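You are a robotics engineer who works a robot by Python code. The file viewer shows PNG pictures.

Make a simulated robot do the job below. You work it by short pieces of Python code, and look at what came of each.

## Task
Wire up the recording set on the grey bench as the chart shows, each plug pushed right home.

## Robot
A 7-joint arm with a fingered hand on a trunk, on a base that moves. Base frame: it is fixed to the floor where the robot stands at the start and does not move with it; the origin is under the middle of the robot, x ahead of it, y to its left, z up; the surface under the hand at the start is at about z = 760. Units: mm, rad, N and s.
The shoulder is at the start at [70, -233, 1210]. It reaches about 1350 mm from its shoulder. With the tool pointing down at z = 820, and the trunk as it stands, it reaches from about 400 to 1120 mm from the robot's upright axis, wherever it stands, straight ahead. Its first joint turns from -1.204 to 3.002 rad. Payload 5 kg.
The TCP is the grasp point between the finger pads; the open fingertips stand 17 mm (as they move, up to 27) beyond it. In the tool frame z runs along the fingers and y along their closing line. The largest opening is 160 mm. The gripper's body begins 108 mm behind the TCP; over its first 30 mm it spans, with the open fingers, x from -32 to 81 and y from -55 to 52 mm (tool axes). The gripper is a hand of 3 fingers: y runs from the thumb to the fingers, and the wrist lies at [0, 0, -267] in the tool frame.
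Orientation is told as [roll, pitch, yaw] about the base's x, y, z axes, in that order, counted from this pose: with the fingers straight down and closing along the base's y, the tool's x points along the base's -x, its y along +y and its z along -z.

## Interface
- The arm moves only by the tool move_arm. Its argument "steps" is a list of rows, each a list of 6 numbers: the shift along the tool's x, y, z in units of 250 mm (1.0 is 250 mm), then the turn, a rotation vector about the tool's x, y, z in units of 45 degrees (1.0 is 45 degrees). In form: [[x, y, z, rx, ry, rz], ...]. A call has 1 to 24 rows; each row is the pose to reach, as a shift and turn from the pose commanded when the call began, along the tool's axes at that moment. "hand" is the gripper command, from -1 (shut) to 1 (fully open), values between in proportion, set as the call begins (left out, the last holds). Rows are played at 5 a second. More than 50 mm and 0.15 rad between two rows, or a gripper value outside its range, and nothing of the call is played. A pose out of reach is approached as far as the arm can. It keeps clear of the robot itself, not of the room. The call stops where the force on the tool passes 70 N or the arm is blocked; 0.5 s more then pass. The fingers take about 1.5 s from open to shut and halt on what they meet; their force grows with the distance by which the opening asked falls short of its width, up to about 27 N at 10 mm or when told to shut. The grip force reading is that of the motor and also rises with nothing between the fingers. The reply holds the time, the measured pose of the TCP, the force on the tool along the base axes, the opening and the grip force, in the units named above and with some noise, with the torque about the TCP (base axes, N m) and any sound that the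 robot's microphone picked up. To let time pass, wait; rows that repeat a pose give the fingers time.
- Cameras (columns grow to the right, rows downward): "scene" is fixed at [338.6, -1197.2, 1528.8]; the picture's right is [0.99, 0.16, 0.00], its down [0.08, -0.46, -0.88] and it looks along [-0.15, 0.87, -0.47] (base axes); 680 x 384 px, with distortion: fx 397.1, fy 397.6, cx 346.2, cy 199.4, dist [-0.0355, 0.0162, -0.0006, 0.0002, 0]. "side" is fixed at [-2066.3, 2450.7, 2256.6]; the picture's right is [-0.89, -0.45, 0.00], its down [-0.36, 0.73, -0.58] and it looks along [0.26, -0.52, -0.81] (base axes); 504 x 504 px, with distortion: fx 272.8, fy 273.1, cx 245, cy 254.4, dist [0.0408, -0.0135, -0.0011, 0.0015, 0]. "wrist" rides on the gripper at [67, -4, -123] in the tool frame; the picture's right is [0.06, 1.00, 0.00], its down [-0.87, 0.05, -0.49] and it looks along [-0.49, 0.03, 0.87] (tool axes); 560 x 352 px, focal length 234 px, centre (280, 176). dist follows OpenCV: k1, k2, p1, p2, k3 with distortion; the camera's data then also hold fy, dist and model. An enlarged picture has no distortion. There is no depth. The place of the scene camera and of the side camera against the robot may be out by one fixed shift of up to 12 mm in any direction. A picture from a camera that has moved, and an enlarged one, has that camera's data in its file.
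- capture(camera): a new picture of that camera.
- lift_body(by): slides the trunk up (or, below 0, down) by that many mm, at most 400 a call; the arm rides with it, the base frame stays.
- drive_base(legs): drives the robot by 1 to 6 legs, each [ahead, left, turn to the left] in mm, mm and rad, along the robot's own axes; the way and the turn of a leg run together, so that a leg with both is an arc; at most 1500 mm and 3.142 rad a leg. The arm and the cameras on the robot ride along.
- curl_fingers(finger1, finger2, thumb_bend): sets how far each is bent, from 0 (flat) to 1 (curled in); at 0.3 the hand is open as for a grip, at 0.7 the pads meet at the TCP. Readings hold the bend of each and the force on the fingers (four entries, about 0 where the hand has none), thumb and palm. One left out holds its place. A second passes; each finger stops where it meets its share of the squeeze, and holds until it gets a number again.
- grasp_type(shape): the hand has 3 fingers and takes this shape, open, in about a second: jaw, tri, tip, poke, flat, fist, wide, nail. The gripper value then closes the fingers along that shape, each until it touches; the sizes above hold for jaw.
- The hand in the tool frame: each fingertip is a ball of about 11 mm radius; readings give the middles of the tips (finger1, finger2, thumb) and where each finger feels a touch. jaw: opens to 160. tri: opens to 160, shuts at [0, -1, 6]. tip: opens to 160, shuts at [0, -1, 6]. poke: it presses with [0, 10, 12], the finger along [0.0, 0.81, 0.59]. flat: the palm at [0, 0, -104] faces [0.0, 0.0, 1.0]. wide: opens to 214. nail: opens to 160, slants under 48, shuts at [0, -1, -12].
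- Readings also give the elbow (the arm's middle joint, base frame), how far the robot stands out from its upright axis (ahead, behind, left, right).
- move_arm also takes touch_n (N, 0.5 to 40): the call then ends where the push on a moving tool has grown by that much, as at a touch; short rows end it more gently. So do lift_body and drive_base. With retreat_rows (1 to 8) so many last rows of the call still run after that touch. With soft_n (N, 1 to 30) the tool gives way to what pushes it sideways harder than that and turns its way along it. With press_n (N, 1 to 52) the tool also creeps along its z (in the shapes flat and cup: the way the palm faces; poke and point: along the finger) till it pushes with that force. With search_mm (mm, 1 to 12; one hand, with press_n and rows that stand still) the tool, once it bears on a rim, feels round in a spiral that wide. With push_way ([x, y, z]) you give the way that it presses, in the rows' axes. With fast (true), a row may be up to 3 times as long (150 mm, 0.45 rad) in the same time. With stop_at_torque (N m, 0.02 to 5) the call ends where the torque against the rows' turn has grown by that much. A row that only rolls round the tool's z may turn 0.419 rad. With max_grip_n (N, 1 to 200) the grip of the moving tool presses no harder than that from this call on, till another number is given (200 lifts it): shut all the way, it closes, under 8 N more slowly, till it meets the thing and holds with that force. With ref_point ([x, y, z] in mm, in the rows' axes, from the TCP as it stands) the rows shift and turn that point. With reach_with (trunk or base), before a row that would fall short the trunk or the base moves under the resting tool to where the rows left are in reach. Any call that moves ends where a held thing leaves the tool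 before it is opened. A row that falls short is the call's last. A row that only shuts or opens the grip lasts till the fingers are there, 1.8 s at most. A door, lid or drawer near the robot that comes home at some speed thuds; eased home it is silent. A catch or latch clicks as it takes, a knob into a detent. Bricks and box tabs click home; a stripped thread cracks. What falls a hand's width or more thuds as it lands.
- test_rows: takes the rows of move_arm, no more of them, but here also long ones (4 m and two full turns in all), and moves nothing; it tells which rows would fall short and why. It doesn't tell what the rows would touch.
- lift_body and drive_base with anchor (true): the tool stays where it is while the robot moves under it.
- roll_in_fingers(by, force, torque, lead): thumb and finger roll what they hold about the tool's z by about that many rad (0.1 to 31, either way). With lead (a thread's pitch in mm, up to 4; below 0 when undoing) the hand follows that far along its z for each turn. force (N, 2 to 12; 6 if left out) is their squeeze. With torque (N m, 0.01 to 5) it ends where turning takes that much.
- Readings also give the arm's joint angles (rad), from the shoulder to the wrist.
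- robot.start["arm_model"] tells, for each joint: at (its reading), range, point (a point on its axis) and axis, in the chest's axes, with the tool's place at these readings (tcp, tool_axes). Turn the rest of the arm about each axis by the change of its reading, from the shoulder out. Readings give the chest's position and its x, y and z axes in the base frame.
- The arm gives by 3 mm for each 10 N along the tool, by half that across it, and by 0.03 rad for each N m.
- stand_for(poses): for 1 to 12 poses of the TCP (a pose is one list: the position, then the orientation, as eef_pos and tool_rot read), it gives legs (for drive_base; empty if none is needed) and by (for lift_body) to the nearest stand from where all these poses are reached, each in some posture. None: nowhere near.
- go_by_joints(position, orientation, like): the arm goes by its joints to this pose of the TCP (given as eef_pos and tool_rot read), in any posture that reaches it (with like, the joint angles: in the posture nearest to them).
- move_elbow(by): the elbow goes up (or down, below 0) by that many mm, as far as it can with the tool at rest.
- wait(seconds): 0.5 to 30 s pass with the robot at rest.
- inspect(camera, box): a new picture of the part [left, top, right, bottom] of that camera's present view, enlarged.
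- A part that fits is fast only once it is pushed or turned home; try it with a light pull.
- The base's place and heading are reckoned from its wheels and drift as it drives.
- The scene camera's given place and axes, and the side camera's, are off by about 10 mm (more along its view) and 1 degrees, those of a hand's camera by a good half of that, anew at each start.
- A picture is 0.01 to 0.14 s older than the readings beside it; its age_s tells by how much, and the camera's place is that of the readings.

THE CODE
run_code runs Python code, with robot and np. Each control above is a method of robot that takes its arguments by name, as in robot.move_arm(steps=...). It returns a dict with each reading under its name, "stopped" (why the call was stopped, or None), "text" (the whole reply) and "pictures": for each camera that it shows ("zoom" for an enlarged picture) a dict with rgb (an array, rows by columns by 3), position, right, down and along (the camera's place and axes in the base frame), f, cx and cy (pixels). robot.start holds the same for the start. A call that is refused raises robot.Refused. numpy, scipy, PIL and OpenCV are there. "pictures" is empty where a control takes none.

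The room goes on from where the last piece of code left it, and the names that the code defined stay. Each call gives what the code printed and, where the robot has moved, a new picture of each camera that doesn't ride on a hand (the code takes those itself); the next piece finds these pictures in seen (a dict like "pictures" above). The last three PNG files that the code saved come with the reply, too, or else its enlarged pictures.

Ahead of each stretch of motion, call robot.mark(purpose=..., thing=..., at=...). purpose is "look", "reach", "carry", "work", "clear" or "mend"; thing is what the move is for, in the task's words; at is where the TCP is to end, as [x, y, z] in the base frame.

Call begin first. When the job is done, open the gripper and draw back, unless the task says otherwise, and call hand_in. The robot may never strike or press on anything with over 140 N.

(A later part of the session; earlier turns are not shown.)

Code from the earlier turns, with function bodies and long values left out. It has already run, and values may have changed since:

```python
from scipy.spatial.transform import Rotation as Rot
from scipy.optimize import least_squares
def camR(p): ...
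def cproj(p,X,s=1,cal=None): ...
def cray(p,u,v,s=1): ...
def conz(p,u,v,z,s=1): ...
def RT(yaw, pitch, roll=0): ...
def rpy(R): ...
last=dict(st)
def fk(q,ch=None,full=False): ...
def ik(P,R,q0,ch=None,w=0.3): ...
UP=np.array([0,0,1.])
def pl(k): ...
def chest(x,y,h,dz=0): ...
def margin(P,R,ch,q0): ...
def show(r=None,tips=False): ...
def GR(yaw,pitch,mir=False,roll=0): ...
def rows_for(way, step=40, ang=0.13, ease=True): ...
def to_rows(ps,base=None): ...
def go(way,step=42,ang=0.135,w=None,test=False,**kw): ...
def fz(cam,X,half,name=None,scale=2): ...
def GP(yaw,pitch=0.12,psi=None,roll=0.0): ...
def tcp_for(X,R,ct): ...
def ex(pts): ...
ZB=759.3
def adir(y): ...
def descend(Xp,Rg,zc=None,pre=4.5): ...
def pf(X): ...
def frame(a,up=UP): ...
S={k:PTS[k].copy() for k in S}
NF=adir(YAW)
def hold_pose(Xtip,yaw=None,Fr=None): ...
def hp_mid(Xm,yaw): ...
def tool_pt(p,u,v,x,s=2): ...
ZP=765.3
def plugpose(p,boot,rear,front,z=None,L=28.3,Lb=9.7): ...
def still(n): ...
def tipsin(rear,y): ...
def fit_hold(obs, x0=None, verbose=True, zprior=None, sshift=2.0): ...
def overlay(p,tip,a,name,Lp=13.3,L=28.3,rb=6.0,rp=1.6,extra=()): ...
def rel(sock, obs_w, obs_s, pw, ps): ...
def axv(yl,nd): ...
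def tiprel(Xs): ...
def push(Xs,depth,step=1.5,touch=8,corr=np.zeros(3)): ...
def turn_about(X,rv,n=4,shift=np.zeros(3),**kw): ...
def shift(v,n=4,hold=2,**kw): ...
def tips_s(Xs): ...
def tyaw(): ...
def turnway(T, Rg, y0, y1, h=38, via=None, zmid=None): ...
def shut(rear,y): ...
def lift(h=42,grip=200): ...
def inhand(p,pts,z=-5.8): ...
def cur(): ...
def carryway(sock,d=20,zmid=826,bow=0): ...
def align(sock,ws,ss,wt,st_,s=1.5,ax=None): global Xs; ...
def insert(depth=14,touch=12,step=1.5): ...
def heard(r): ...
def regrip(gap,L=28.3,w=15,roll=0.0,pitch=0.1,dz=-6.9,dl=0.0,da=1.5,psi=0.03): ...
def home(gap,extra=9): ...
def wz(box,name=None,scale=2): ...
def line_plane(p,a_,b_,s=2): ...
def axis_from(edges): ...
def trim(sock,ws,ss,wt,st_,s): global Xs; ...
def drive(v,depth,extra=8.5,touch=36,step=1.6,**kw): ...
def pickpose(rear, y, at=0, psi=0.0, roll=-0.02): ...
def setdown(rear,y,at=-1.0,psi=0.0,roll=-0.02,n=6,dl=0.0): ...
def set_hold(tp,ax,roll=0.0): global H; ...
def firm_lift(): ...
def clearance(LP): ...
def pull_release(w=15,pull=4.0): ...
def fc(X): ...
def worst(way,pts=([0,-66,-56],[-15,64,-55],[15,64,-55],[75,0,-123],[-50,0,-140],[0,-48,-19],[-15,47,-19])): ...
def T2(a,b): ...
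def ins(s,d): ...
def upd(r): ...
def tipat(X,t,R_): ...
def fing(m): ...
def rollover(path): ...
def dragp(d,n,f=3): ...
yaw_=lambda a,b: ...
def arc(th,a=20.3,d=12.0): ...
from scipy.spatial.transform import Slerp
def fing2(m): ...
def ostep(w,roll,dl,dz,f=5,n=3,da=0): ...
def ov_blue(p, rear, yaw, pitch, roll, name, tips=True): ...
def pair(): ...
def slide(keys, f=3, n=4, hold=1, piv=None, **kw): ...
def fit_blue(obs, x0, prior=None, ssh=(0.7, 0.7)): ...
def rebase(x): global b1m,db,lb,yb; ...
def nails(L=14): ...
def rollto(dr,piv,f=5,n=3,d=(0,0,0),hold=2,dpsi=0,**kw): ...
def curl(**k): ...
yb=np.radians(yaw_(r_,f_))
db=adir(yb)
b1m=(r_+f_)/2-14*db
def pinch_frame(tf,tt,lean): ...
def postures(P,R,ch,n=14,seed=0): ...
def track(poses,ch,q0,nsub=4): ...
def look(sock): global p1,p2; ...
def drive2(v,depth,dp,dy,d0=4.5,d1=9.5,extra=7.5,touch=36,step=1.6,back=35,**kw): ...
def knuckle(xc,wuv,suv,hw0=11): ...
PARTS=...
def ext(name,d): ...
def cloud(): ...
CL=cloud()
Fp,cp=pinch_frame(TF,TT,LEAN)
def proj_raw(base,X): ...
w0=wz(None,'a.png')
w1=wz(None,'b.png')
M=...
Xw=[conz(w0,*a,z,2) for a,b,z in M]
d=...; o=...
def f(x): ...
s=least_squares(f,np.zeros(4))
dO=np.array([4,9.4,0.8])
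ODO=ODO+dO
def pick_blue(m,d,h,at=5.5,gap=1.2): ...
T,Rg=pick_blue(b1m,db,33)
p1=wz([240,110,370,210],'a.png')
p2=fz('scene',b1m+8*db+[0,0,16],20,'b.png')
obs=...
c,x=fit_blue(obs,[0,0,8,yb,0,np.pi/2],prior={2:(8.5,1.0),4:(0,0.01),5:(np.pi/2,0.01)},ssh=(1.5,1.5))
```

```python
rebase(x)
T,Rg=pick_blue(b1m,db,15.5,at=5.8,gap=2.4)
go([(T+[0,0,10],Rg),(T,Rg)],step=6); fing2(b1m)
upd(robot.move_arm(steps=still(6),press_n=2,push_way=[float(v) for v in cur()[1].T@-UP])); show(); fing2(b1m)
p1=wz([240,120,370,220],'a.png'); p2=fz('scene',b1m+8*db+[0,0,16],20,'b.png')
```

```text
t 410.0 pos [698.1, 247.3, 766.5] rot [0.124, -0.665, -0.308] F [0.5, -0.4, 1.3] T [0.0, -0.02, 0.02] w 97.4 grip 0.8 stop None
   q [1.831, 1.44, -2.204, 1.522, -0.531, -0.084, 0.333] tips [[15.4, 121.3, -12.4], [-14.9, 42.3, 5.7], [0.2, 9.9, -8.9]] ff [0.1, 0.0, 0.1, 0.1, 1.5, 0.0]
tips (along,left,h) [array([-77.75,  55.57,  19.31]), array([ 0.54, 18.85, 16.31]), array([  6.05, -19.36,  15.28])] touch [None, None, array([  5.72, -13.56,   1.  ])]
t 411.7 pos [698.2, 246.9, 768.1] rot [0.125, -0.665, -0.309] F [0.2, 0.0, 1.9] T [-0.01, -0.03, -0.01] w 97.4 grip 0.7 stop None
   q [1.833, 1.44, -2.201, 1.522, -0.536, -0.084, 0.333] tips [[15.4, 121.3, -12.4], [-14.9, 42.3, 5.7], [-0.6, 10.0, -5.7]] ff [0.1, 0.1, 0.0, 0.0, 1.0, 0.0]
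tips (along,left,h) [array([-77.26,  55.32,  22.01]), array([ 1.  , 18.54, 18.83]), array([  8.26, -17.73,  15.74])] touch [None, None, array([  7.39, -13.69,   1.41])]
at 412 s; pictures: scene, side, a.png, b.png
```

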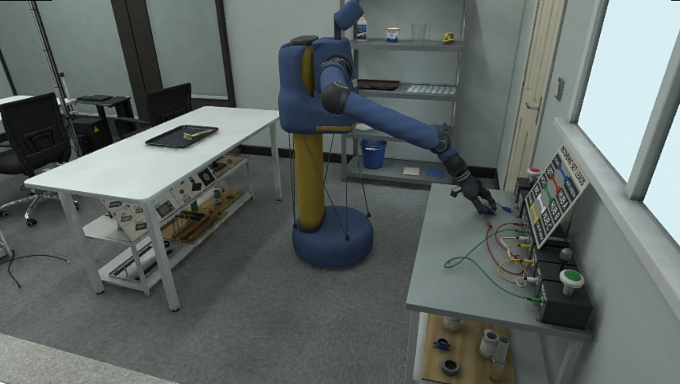

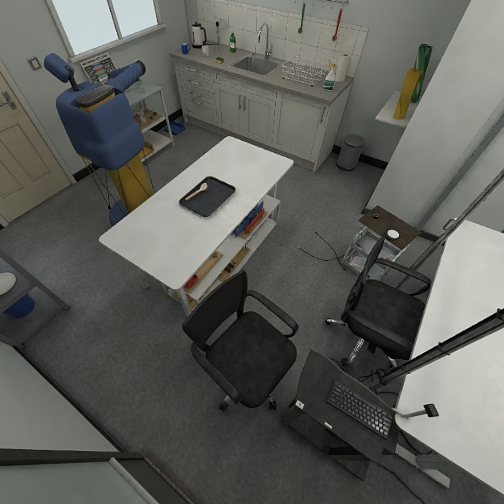

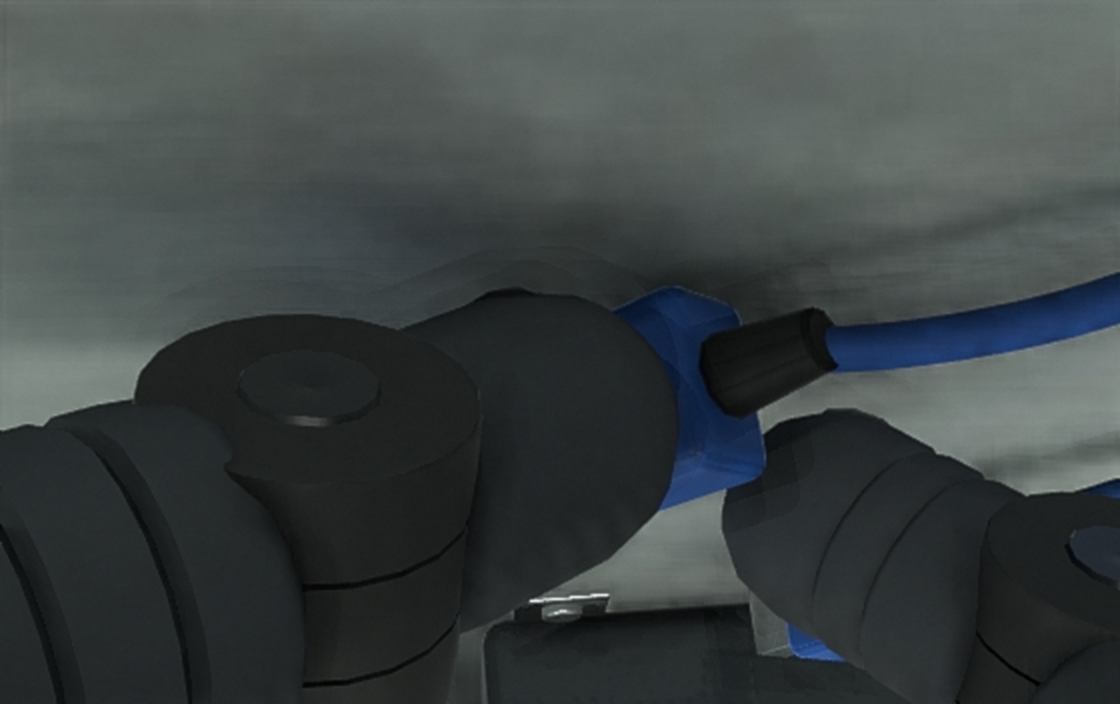

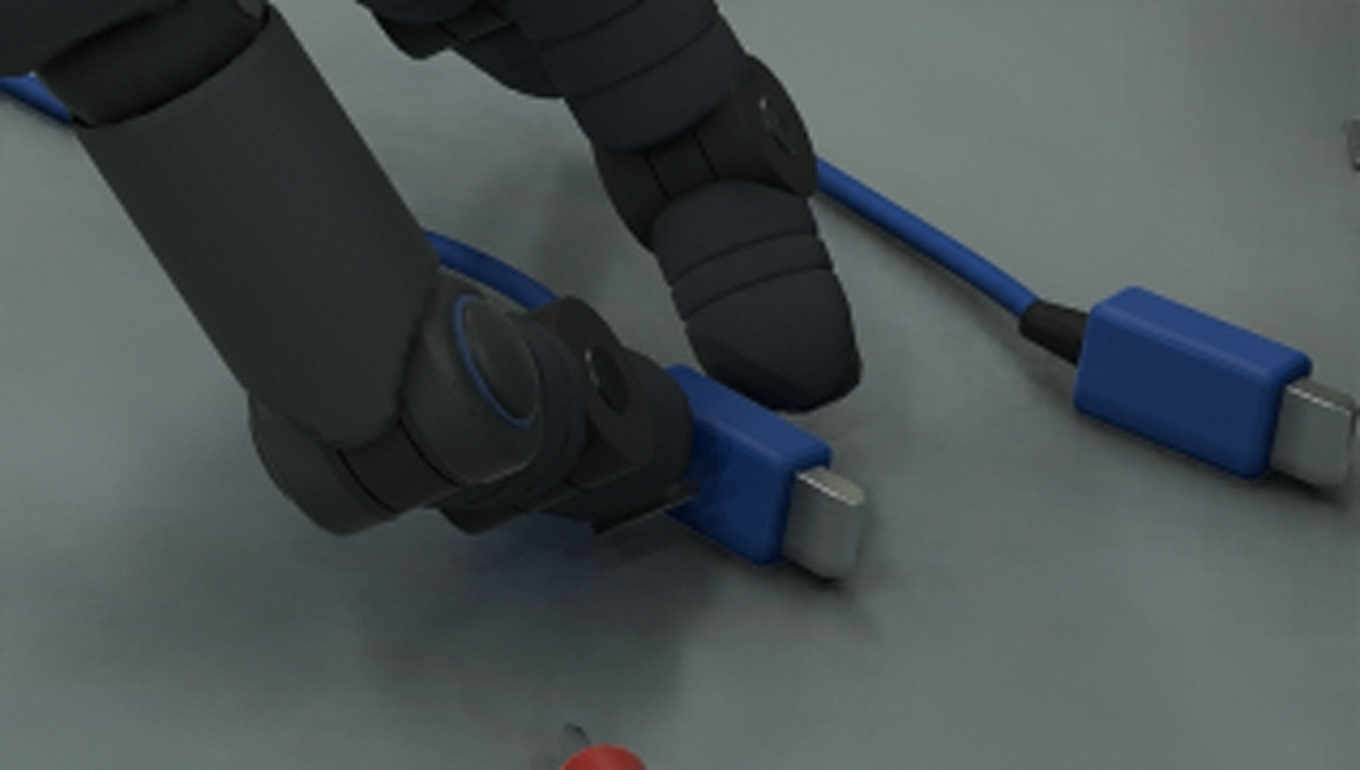

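```python
for i in range(2):
    upd(robot.wait(seconds=0.5)); print(last['t'],last['bend'],last['fingertips'],last['wrist_force'],last['finger forces']); fing2(b1m)
```

```text
412.6 [0.05, 0.54, 0.81] [[15.4, 121.3, -12.4], [-14.9, 42.3, 5.7], [-0.3, 10.9, -8.9]] [0.2, 0.5, 0.2] [0.0, 0.1, 0.0, 0.1, 0.0, 0.0]
tips (along,left,h) [array([-77.23,  55.34,  22.19]), array([ 0.99, 18.48, 19.08]), array([  6.1 , -18.74,  18.44])] touch []
413.2 [0.05, 0.54, 0.81] [[15.4, 121.3, -12.4], [-14.9, 42.3, 5.7], [-0.3, 10.9, -8.9]] [-0.7, -0.3, -0.4] [0.0, 0.0, 0.1, 0.0, 0.1, 0.1]
tips (along,left,h) [array([-77.23,  55.34,  22.19]), array([ 0.99, 18.48, 19.09]), array([  6.1 , -18.74,  18.45])] touch []
at 413 s; pictures: scene, side
```

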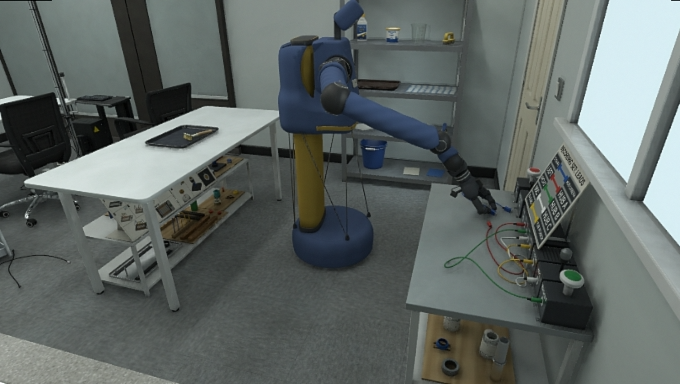

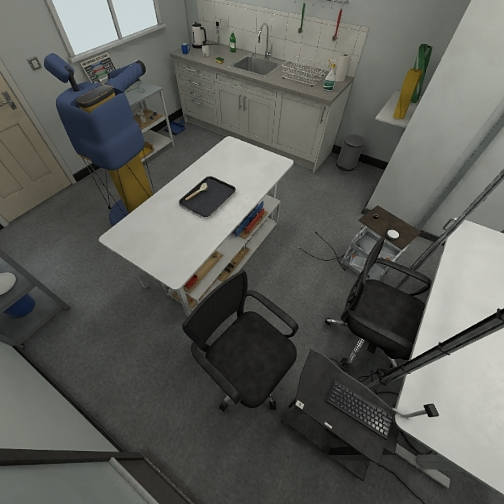

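```python
tt=np.array(last['fingertips'][2])
rollto(-0.02,tt,f=0,n=2,d=(0,1.0,-2.4),hold=1)
curl(finger2=0.585)
p1=wz([240,120,370,220],'a.png'); p2=fz('scene',b1m+8*db+[0,0,16],20,'b.png')
```

```text
t 413.8 pos [699.8, 247.4, 767.2] rot [0.1, -0.658, -0.294] F [0.0, -0.2, 0.2] T [-0.03, -0.01, -0.02] w 97.0 grip 0.0 stop None
   q [1.831, 1.431, -2.203, 1.52, -0.546, -0.094, 0.33] tips [[15.4, 121.3, -12.4], [-14.9, 42.3, 5.7], [-0.3, 10.9, -8.9]] ff [0.0, 0.0, 0.0, 0.1, 0.0, 0.1]
tips (along,left,h) [array([-77.15,  56.85,  18.47]), array([ 1.13, 20.03, 16.52]), array([  6.28, -17.2 ,  16.63])] touch []
nails [array([-71.23,  63.13,   7.44]), array([ 7.05, 26.31,  5.49]), array([ 12.2 , -10.92,   5.6 ])]
t 415.2 pos [699.3, 247.5, 767.2] rot [0.103, -0.659, -0.296] F [-0.3, 0.5, 1.7] T [0.0, -0.03, 0.01] w 97.4 grip 1.5 stop None
   q [1.831, 1.431, -2.201, 1.52, -0.548, -0.094, 0.33] tips [[15.4, 121.3, -12.4], [-15.3, 34.5, 5.5], [0.2, 9.1, -7.7]] ff [0.0, 0.9, 0.1, 0.0, 2.3, 0.0]
bend [0.05, 0.58, 0.81]
tips (along,left,h) [array([-77.58,  56.54,  18.88]), array([ 5.96, 13.94, 16.6 ]), array([  7.22, -18.57,  15.48])] touch [None, array([ 7.4 ,  5.88, 15.56]), array([ 9.12, -8.63,  4.9 ])]
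at 416 s; pictures: scene, side, a.png, b.png
```

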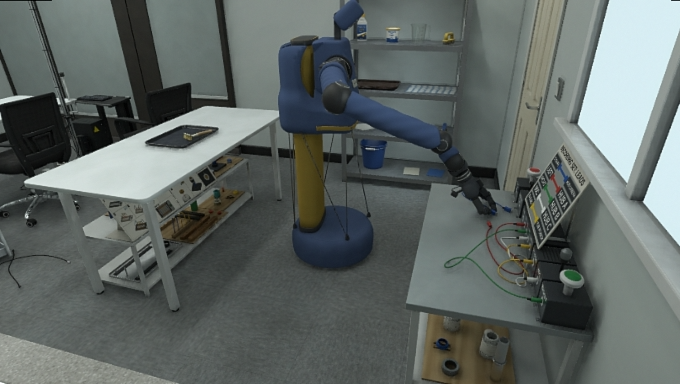

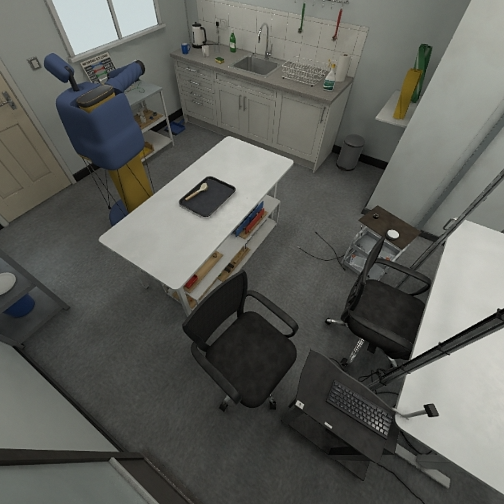

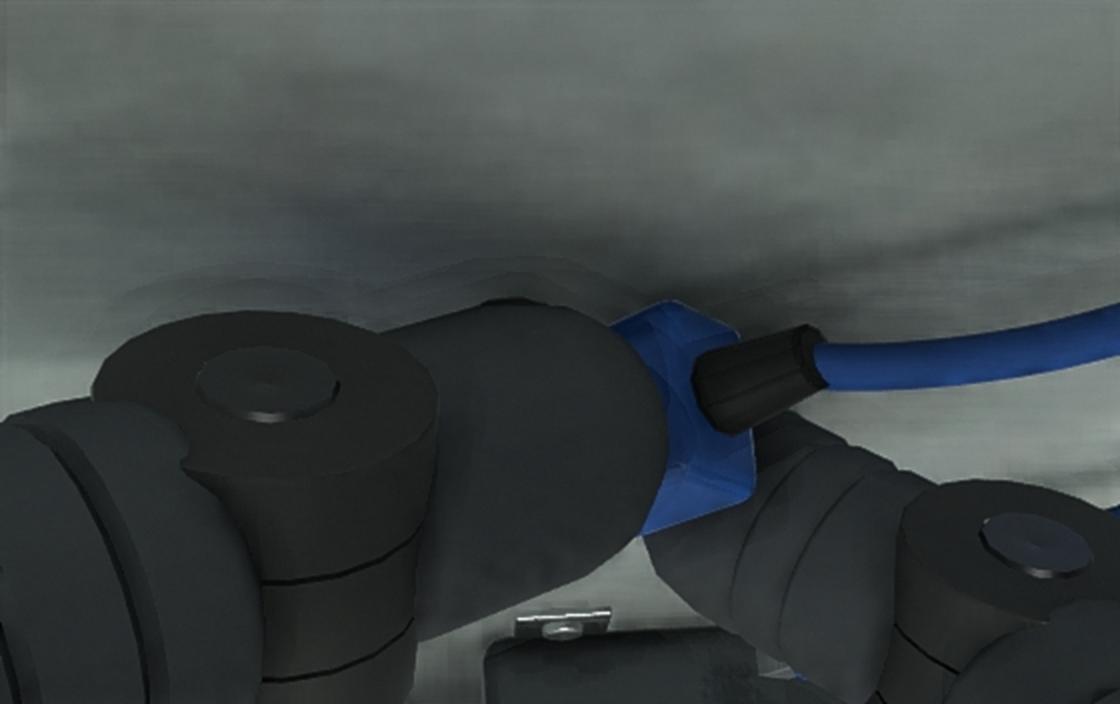

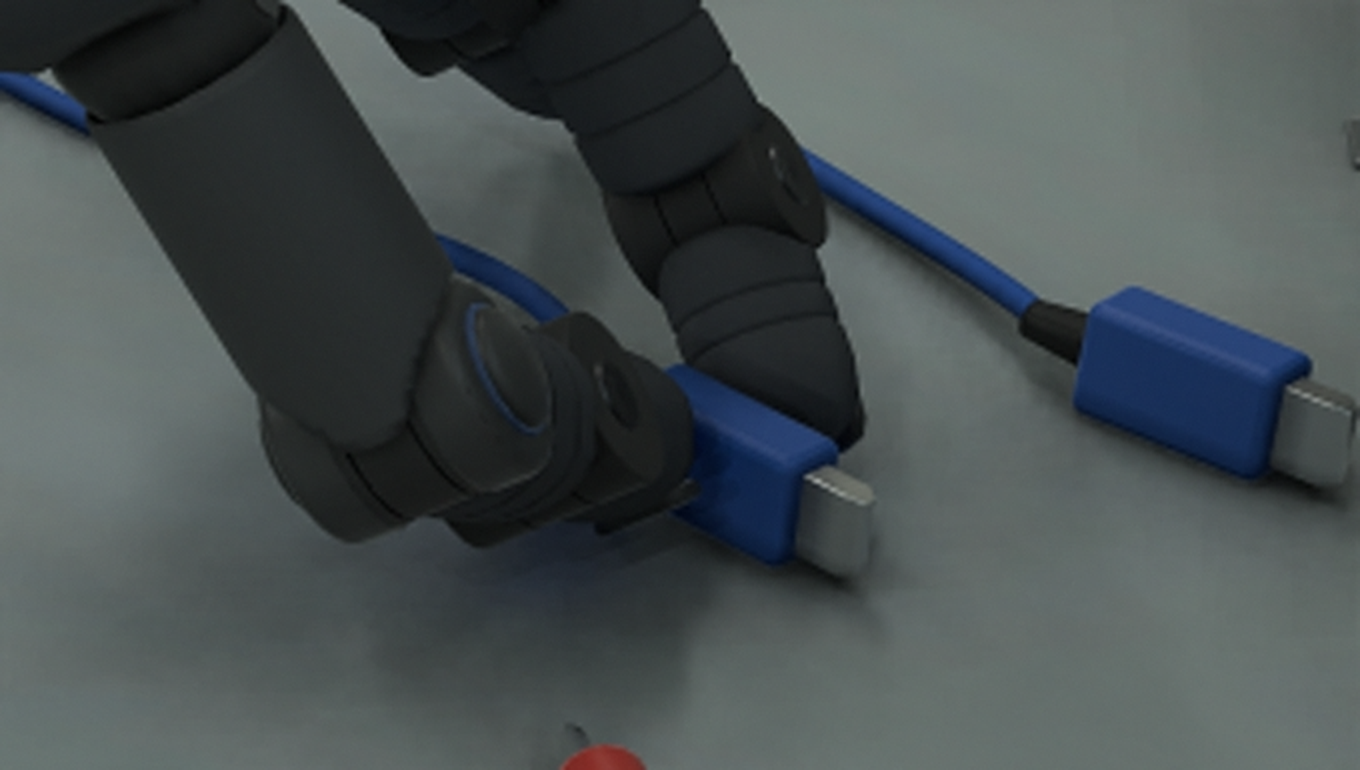

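```python
rollto(-0.035,np.array([6.3,12.4,6]),f=0,n=1,hold=1)
curl(finger2=0.615,thumb_bend=0.835)
upd(robot.wait(seconds=0.6)); show(); print(last['bend']); fing2(b1m)
p1=wz([240,120,370,220],'a.png'); p2=fz('scene',b1m+8*db+[0,0,16],20,'b.png')
```

```text
t 416.4 pos [699.3, 247.2, 767.6] rot [0.07, -0.637, -0.276] F [0.8, 0.8, 2.5] T [0.03, 0.0, 0.02] w 98.7 grip 1.2 stop None
   q [1.826, 1.422, -2.178, 1.517, -0.595, -0.108, 0.326] tips [[15.4, 121.3, -12.4], [-14.2, 35.6, 6.4], [0.5, 8.2, -7.6]] ff [0.0, 0.5, 0.1, 0.0, 1.6, 0.1]
tips (along,left,h) [array([-76.95,  56.9 ,  16.45]), array([ 5.59, 14.99, 14.23]), array([  8.35, -18.98,  15.2 ])] touch [None, array([ 7.99, 15.03,  2.41]), array([  7.26, -13.83,   0.75])]
nails [array([-71.06,  62.83,   5.22]), array([11.49, 20.92,  3.  ]), array([ 14.25, -13.05,   3.97])]
t 417.7 pos [699.2, 248.1, 769.3] rot [0.074, -0.641, -0.276] F [0.0, 1.1, 3.9] T [0.09, -0.1, 0.06] w 95.8 grip 12.1 stop None
   q [1.826, 1.424, -2.178, 1.517, -0.592, -0.105, 0.325] tips [[15.4, 121.3, -12.4], [-14.6, 31.4, 7.6], [-0.1, 11.5, -10.7]] ff [0.0, 14.3, 0.0, 0.1, 10.3, 0.1]
bend [0.05, 0.59, 0.81]
tips (along,left,h) [array([-77.94,  56.53,  18.51]), array([ 8.16, 12.3 , 15.09]), array([  4.39, -17.76,  19.9 ])] touch [None, array([ 8.74,  8.15, 11.92]), array([11.34, -6.03, 13.33])]
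t 418.3 pos [699.2, 248.0, 769.3] rot [0.074, -0.641, -0.276] F [-0.2, 2.2, 2.4] T [0.13, -0.08, 0.05] w 95.8 grip 12.4 stop None
   q [1.826, 1.424, -2.178, 1.517, -0.592, -0.105, 0.325] tips [[15.4, 121.3, -12.4], [-14.6, 31.4, 7.6], [-0.1, 11.5, -10.7]] ff [0.0, 14.2, 0.0, 0.0, 10.5, 0.1]
[0.05, 0.59, 0.81]
tips (along,left,h) [array([-77.88,  56.51,  18.47]), array([ 8.22, 12.27, 15.05]), array([  4.44, -17.79,  19.86])] touch [None, array([ 8.98,  9.  , 10.95]), array([10.51, -5.38, 13.31])]
at 418 s; pictures: scene, side, a.png, b.png
```

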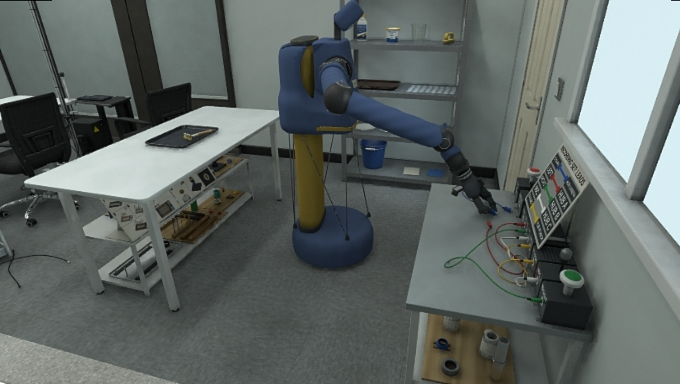

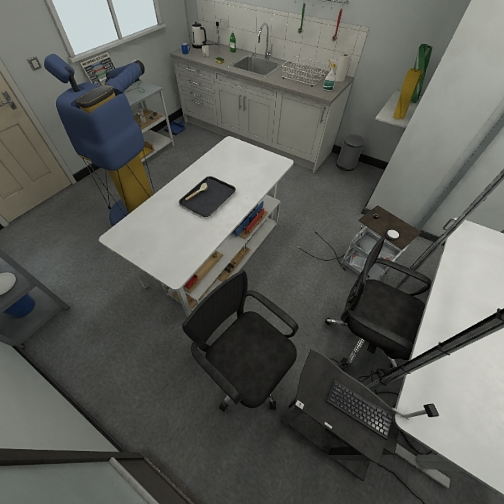

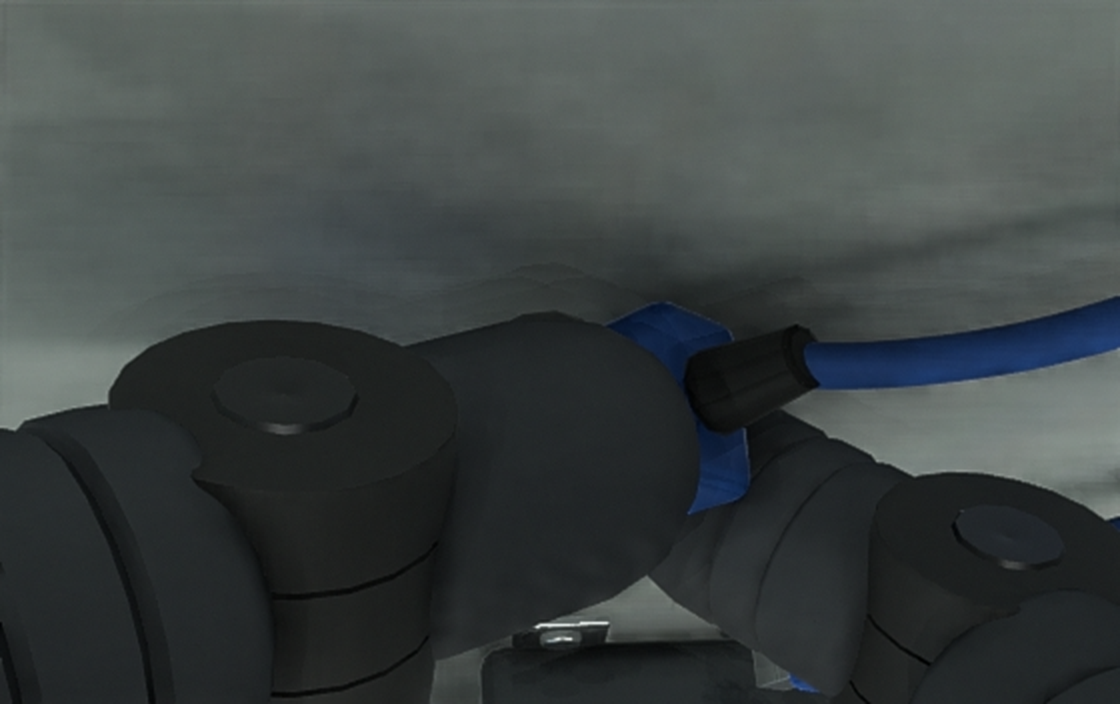

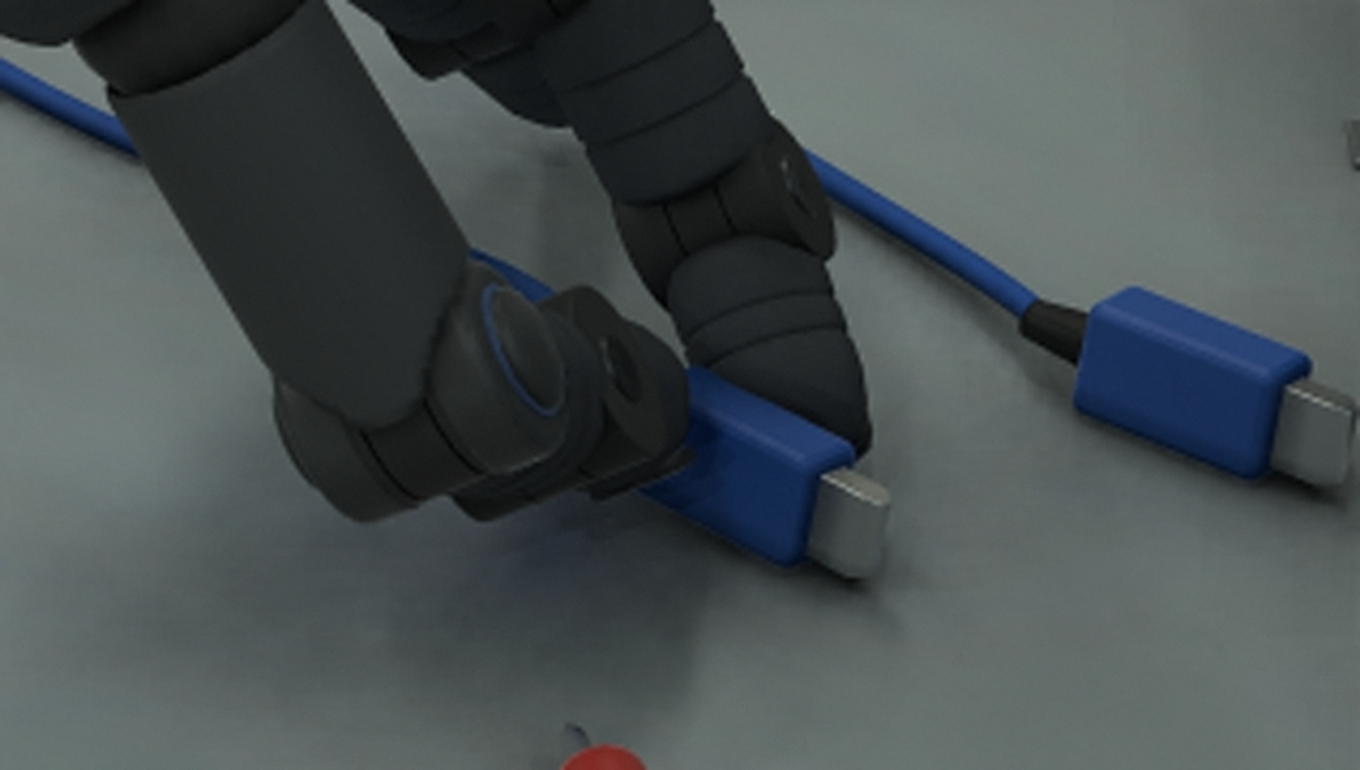

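```python
robot.mark(purpose='carry',thing='blue plug',at=list(S['hCAM']-30*NF))
P,R=cur(); go([(P+[0,0,8],R),(P+[0,0,32],R)],step=6); fing2(b1m); print(last['bend'])
p1=wz([240,120,370,220],'a.png'); p2=fz('scene',b1m+8*db+[0,0,44],20,'b.png')
```

```text
t 419.9 pos [699.3, 247.9, 798.8] rot [0.07, -0.637, -0.275] F [0.3, 0.7, -0.4] T [0.03, 0.03, 0.01] w 95.9 grip 10.6 stop None
   q [1.861, 1.442, -2.138, 1.536, -0.667, -0.115, 0.318] tips [[15.4, 121.3, -12.4], [-14.6, 31.4, 7.6], [0.2, 11.1, -11.4]] ff [0.1, 10.6, 0.0, 0.0, 10.7, 0.0]
tips (along,left,h) [array([-77.11,  57.28,  48.06]), array([ 8.89, 12.83, 44.9 ]), array([  4.81, -17.95,  50.2 ])] touch [None, array([ 9.24,  6.86, 45.68]), array([12.35, -4.83, 43.13])]
[0.05, 0.59, 0.81]
at 420 s; pictures: scene, side, a.png, b.png
```

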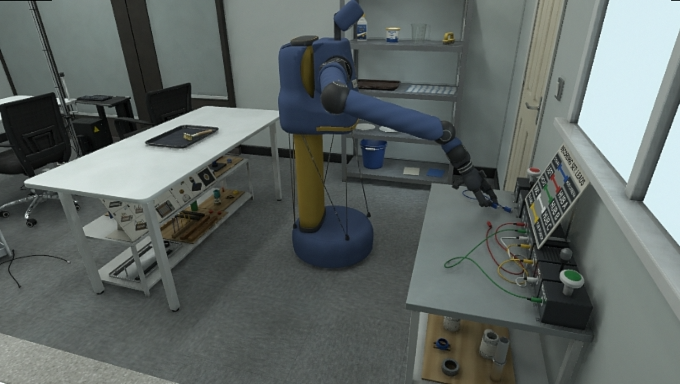

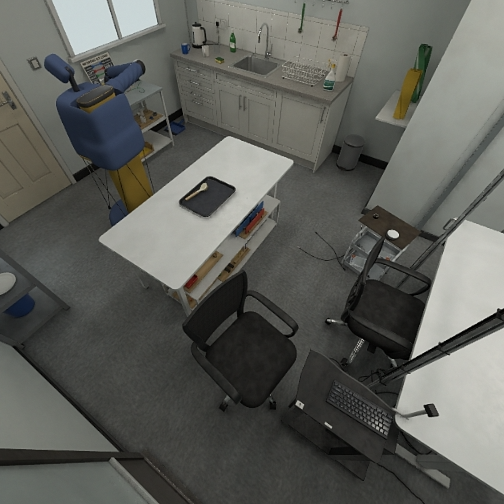

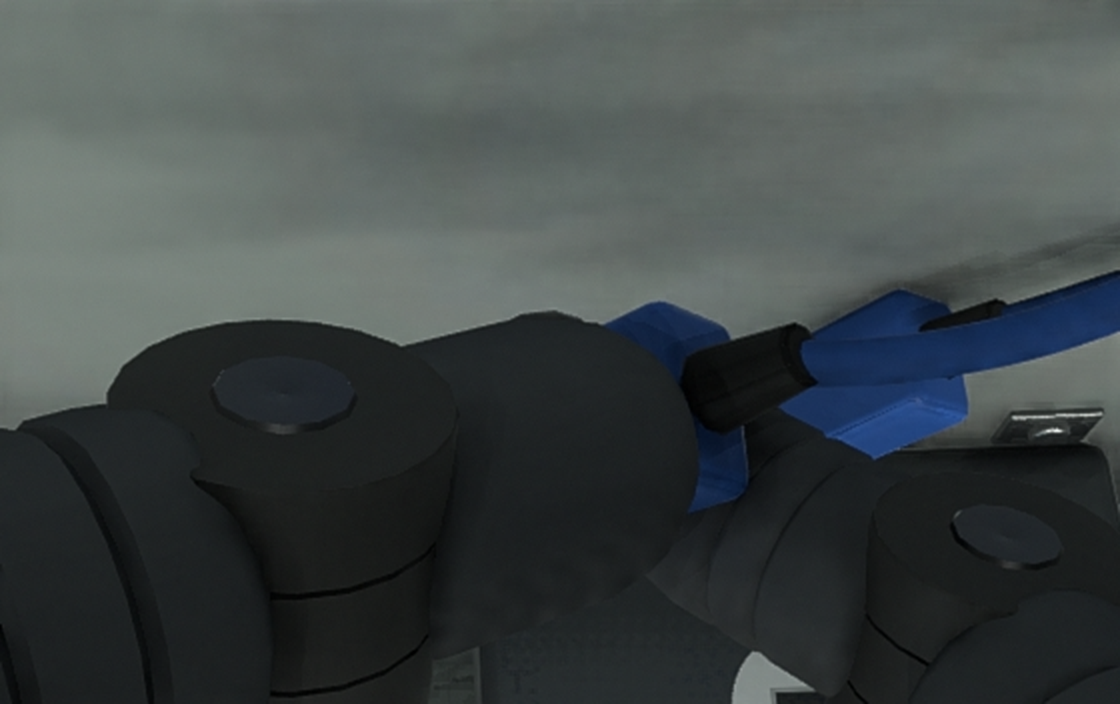

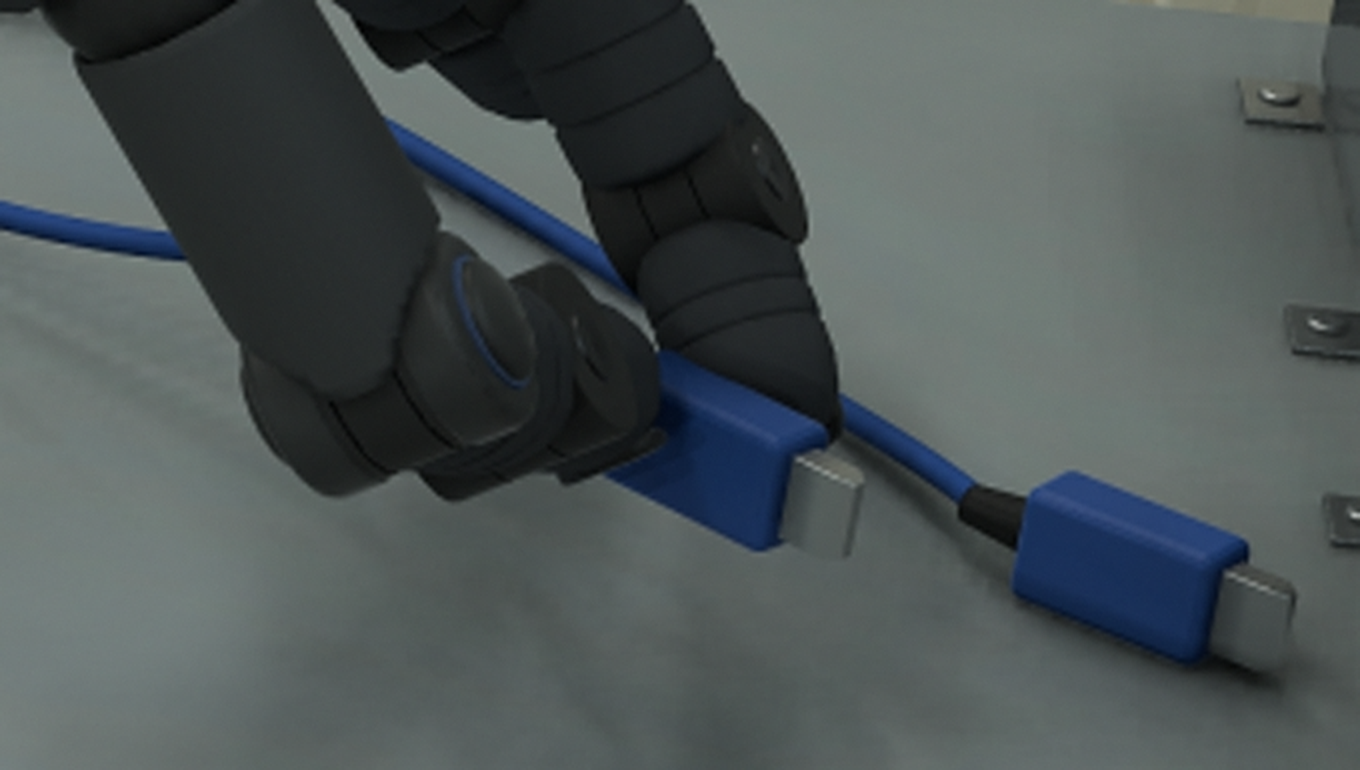

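```python
obs=[(p1,658,302,(0.3,-7.6,4.6)),(p1,727,333,(0.3,-7.6,-4.6)),(p1,745,490,(0.3,7.6,-4.6)),(p1,806,355,(-9.7,0,0)),(p1,711,392,(0,0,0)),
     (p2,762,549,(27.7,-7.6,4.6)),(p2,825,430,(27.7,7.6,-4.6)),(p2,857,475,(36.3,6.2,0)),(p2,846,554,(36.3,-6.2,0)),(p2,797,458,(28,6.2,2)),(p2,780,538,(28,-6.2,2)),(p2,785,446,(27.5,7.5,4.5))]
c,x=fit_blue(obs,[0,0,40,yb,0,np.pi/2],ssh=(1.5,1.5))
ov_blue(p1,c,x[3],x[4],x[5],'a.png'); ov_blue(p2,c+camR(p2)@np.array([x[6],x[7],0]),x[3],x[4],x[5],'b.png')
def set_blue(c,x):
    # plug frame in the hand: columns along, left, up as they will stand in the socket
    global HB
    P,R=cur(); Fw=(Rot.from_euler('z',x[3])*Rot.from_euler('y',x[4])*Rot.from_euler('x',x[5])).as_matrix()
    HB={'R':R.T@Fw,'tip':R.T@(c+36.5*Fw[:,0]-P)}; print(HB)
set_blue(c,x)
def blue_pose(Xtip,Fr=None):
    R=(frame(NF) if Fr is None else Fr)@HB['R'].T; return np.array(Xtip)-R@HB['tip'],R
def blue_clear(depth=8.5):
    Q=(CL-HB['tip'])@HB['R']; z=802+Q[:,2]; lim=np.where(z<850,0,7+np.maximum(0,z-858)*0.45); i=np.argmax(Q[:,0]-lim)
    print('deepest before the hand touches: %.1f'%-(Q[i,0]-lim[i]),CL[i],'z',z[i],'left',Q[i,1])
    up=HB['R'][:,2]; print('below the axis',{k:round(ext(k,-up)+HB['tip']@up,1) for k in ['f2 last','f2 mid','f1 last(.5)','f1 mid(.5)','body f']})
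    print('tips',[HB['R'].T@(np.array(t)-HB['tip']) for t in last['fingertips']+[[15,51,5.8]]])
PARTS['f2 last']=([-15,50,-12],10,10.5); PARTS['f2 mid']=([-15,64,-50],11,11)
blue_clear(); print('tool z at socket',blue_pose(S['hCAM'])[1][:,2])
```

```text
rear [ 0.21 -0.89 41.42] yaw,pitch,roll [-50.15  -0.08  91.08] shift [-0.31  1.56] res [ 0.74 -0.13  0.65 -0.28  0.36 -0.23 -1.23  0.07 -0.66  0.27  0.48  0.34  1.36 -0.2   0.31 -0.2  -0.84  1.12 -0.37 -1.41  0.22 -0.43 -1.09  0.45
 -0.21  1.04]
{'R': array([[-0.66, -0.59,  0.47],
       [-0.6 ,  0.04, -0.8 ],
       [ 0.45, -0.81, -0.38]]), 'tip': array([-24.44,   4.7 ,  17.34])}
deepest before the hand touches: 10.6 [-11.04 -20.27 -19.63] z 842.1753225173725 left 21.0512428962432
below the axis {'f2 last': np.float64(34.6), 'f2 mid': np.float64(32.5), 'f1 last(.5)': np.float64(30.3), 'f1 mid(.5)': np.float64(21.1), 'body f': np.float64(-9.8)}
tips [array([-109.49,    5.56,  -63.63]), array([-26.86,   3.22, -13.13]), array([-33.1 ,   9.1 ,  17.18]), array([-59.03, -11.84, -14.38])]
tool z at socket [ 0.34 -0.86 -0.38]
at 420 s; pictures: a.png, b.png
```

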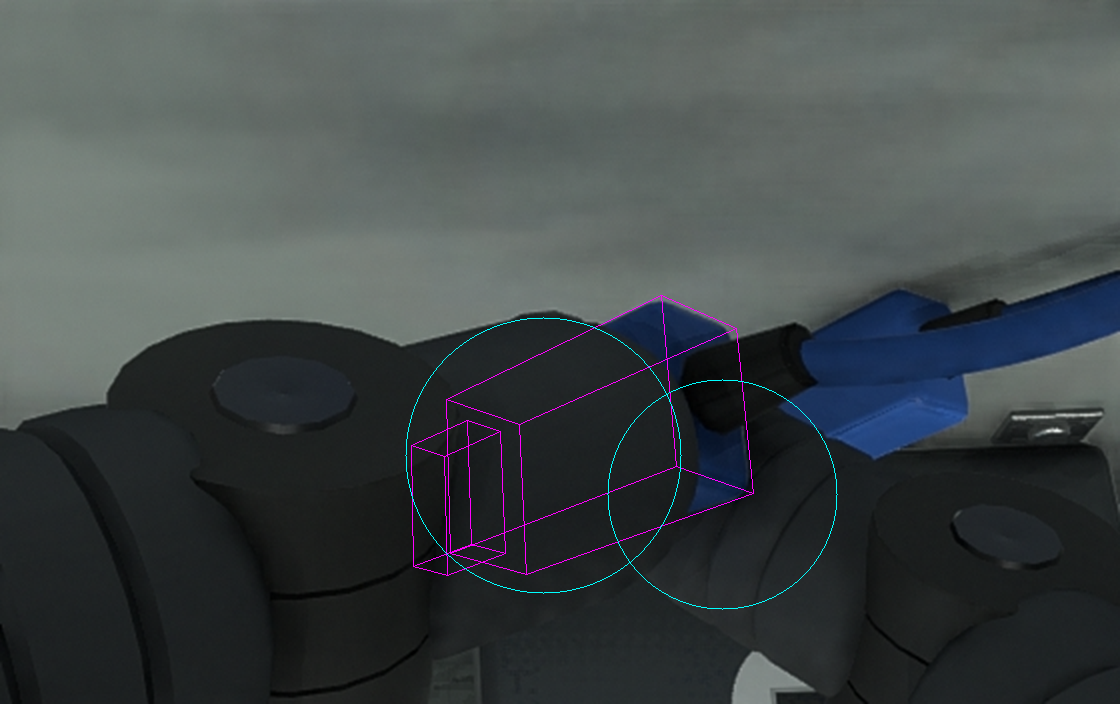

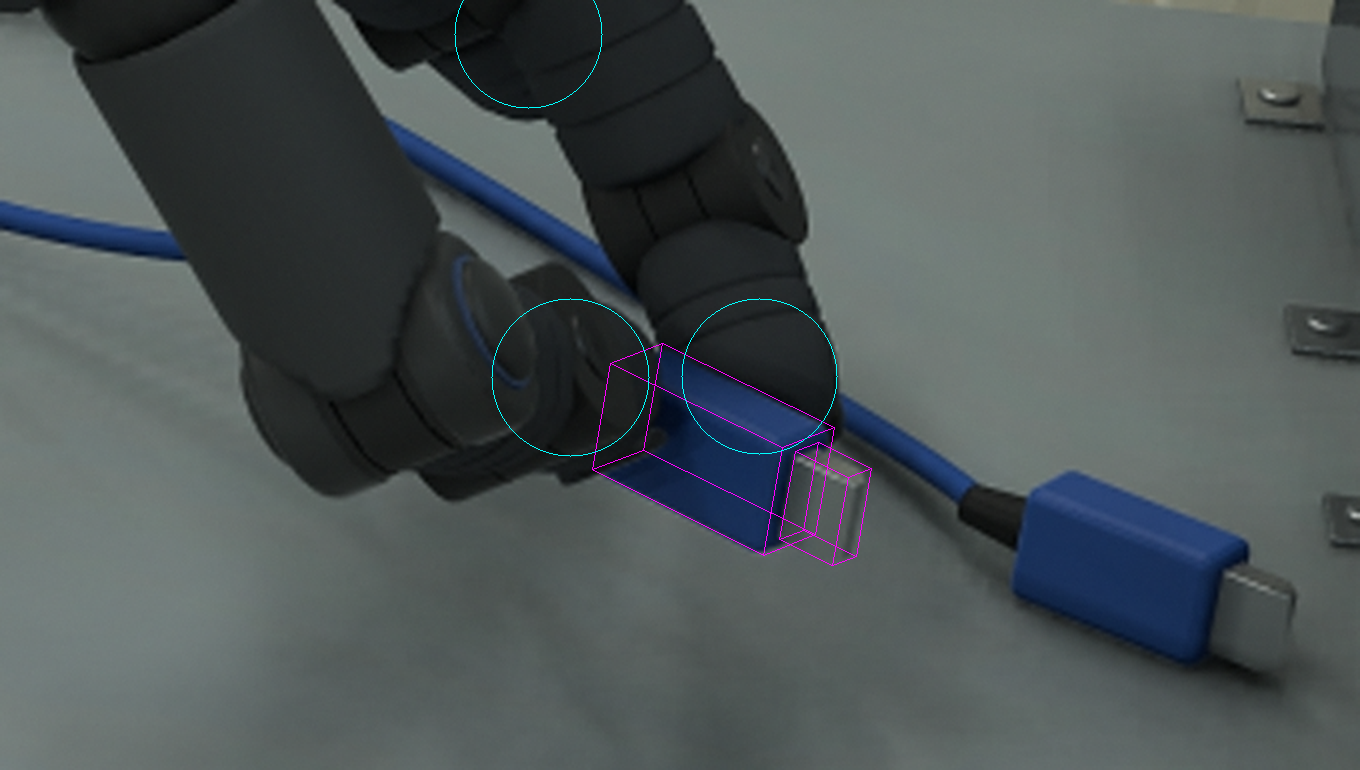

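```python
def blue_way(sock,d=18,h=26,back=62):
    P,R=cur(); Pn,Rn=blue_pose(S[sock]-d*NF); sl=Slerp([0,1],Rot.from_matrix([R,Rn])); mid=HB['tip']-25*HB['R'][:,0]
    M0=P+R@mid; M1=S[sock]-back*NF+[0,0,h]
    return [tipat(M0+(M1-M0)*0.45+[0,0,12]-12*NF,mid,sl(0.45).as_matrix()),tipat(M1,mid,sl(0.92).as_matrix()),(Pn,Rn)]
def check(way,f1=[15,59,5.8]):
    pts=np.vstack([CL,[np.array(PARTS[k][0])+13.5*d for k in ['f2 last','f2 mid','f1 last(.5)','f1 mid(.5)'] for d in np.vstack([np.eye(3),-np.eye(3),[[-.47,.8,.38]]])],[np.array(f1)+11*d for d in np.vstack([np.eye(3),-np.eye(3)])],[[81,0,-125],[81,25,-140],[81,-30,-140]]])
    lo,gap=1e9,1e9
    for P_,R_ in rows_for(way,step=8,ang=0.05):
        X=P_+pts@R_.T; lo=min(lo,X[:,2].min()-ZB); f=(X-S['hCAM'])@NF; lim=np.where(X[:,2]<850,0,7+np.maximum(0,X[:,2]-858)*0.45); gap=min(gap,(lim-f).min())
    print('lowest over the bench %.1f, least gap to the boxes %.1f'%(lo,gap))
way=blue_way('hCAM'); check(way); go(way,test=True)
upd(robot.curl_fingers(finger1=0.46)); show(); print(last['bend'])
```

```text
lowest over the bench 8.2, least gap to the boxes 28.6
13 every row is in reach
fingertips at the last pose, as now bent (base frame): [[678.0, 189.0, 738.0], [759.0, 176.0, 787.0], [754.0, 183.0, 818.0]]
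t 421.0 pos [699.4, 248.1, 798.5] rot [0.07, -0.637, -0.275] F [-0.6, 0.4, 0.6] T [0.03, -0.01, 0.0] w 61.9 grip 10.0 stop None
   q [1.859, 1.44, -2.14, 1.536, -0.667, -0.115, 0.318] tips [[14.9, 84.3, 8.4], [-14.4, 32.3, 6.8], [-0.2, 12.1, -10.4]] ff [0.0, 10.4, 0.0, 0.0, 10.4, 0.0]
[0.33, 0.59, 0.82]
at 421 s; pictures: scene, side
```

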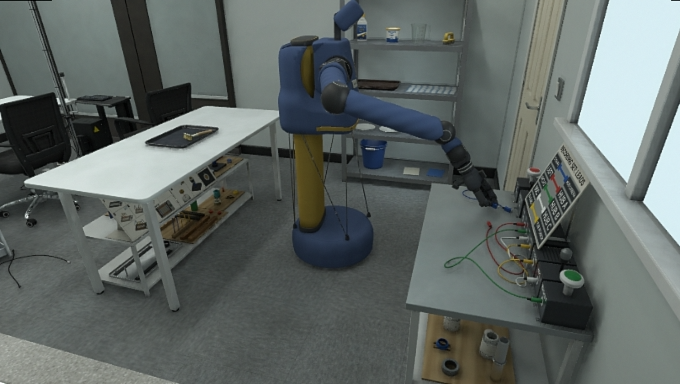

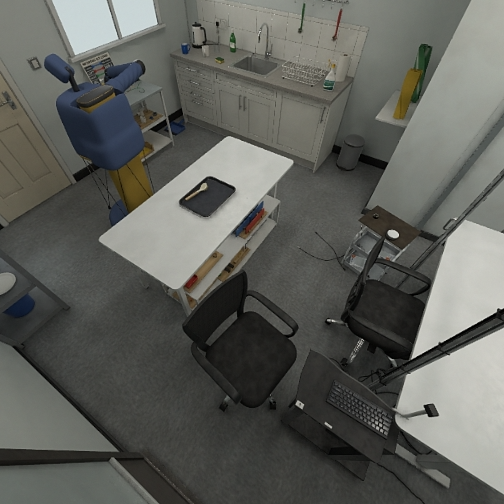

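```python
go(way,step=24,ang=0.10); print(last['bend'])
def lookb(sock):
    global p1,p2
    p1=wz([240,120,370,220],'a.png'); p2=fz('scene',S[sock]-20*NF+[0,0,2],16,'b.png')
lookb('hCAM')
```

```text
t 425.1 pos [762.5, 172.1, 825.3] rot [-1.12, 0.496, 0.591] F [-0.7, 0.7, 7.8] T [-0.05, 0.4, -0.08] w 49.9 grip 13.9 stop None
   q [1.639, 1.045, -2.128, 1.326, -0.984, -1.031, -0.656] tips [[15.6, 72.0, 10.2], [-15.0, 36.9, 8.2], [0.0, 12.4, -11.9]] ff [8.5, 10.1, 0.0, 0.0, 10.0, 0.0]
[0.39, 0.57, 0.85]
at 426 s; pictures: scene, side, a.png, b.png
```

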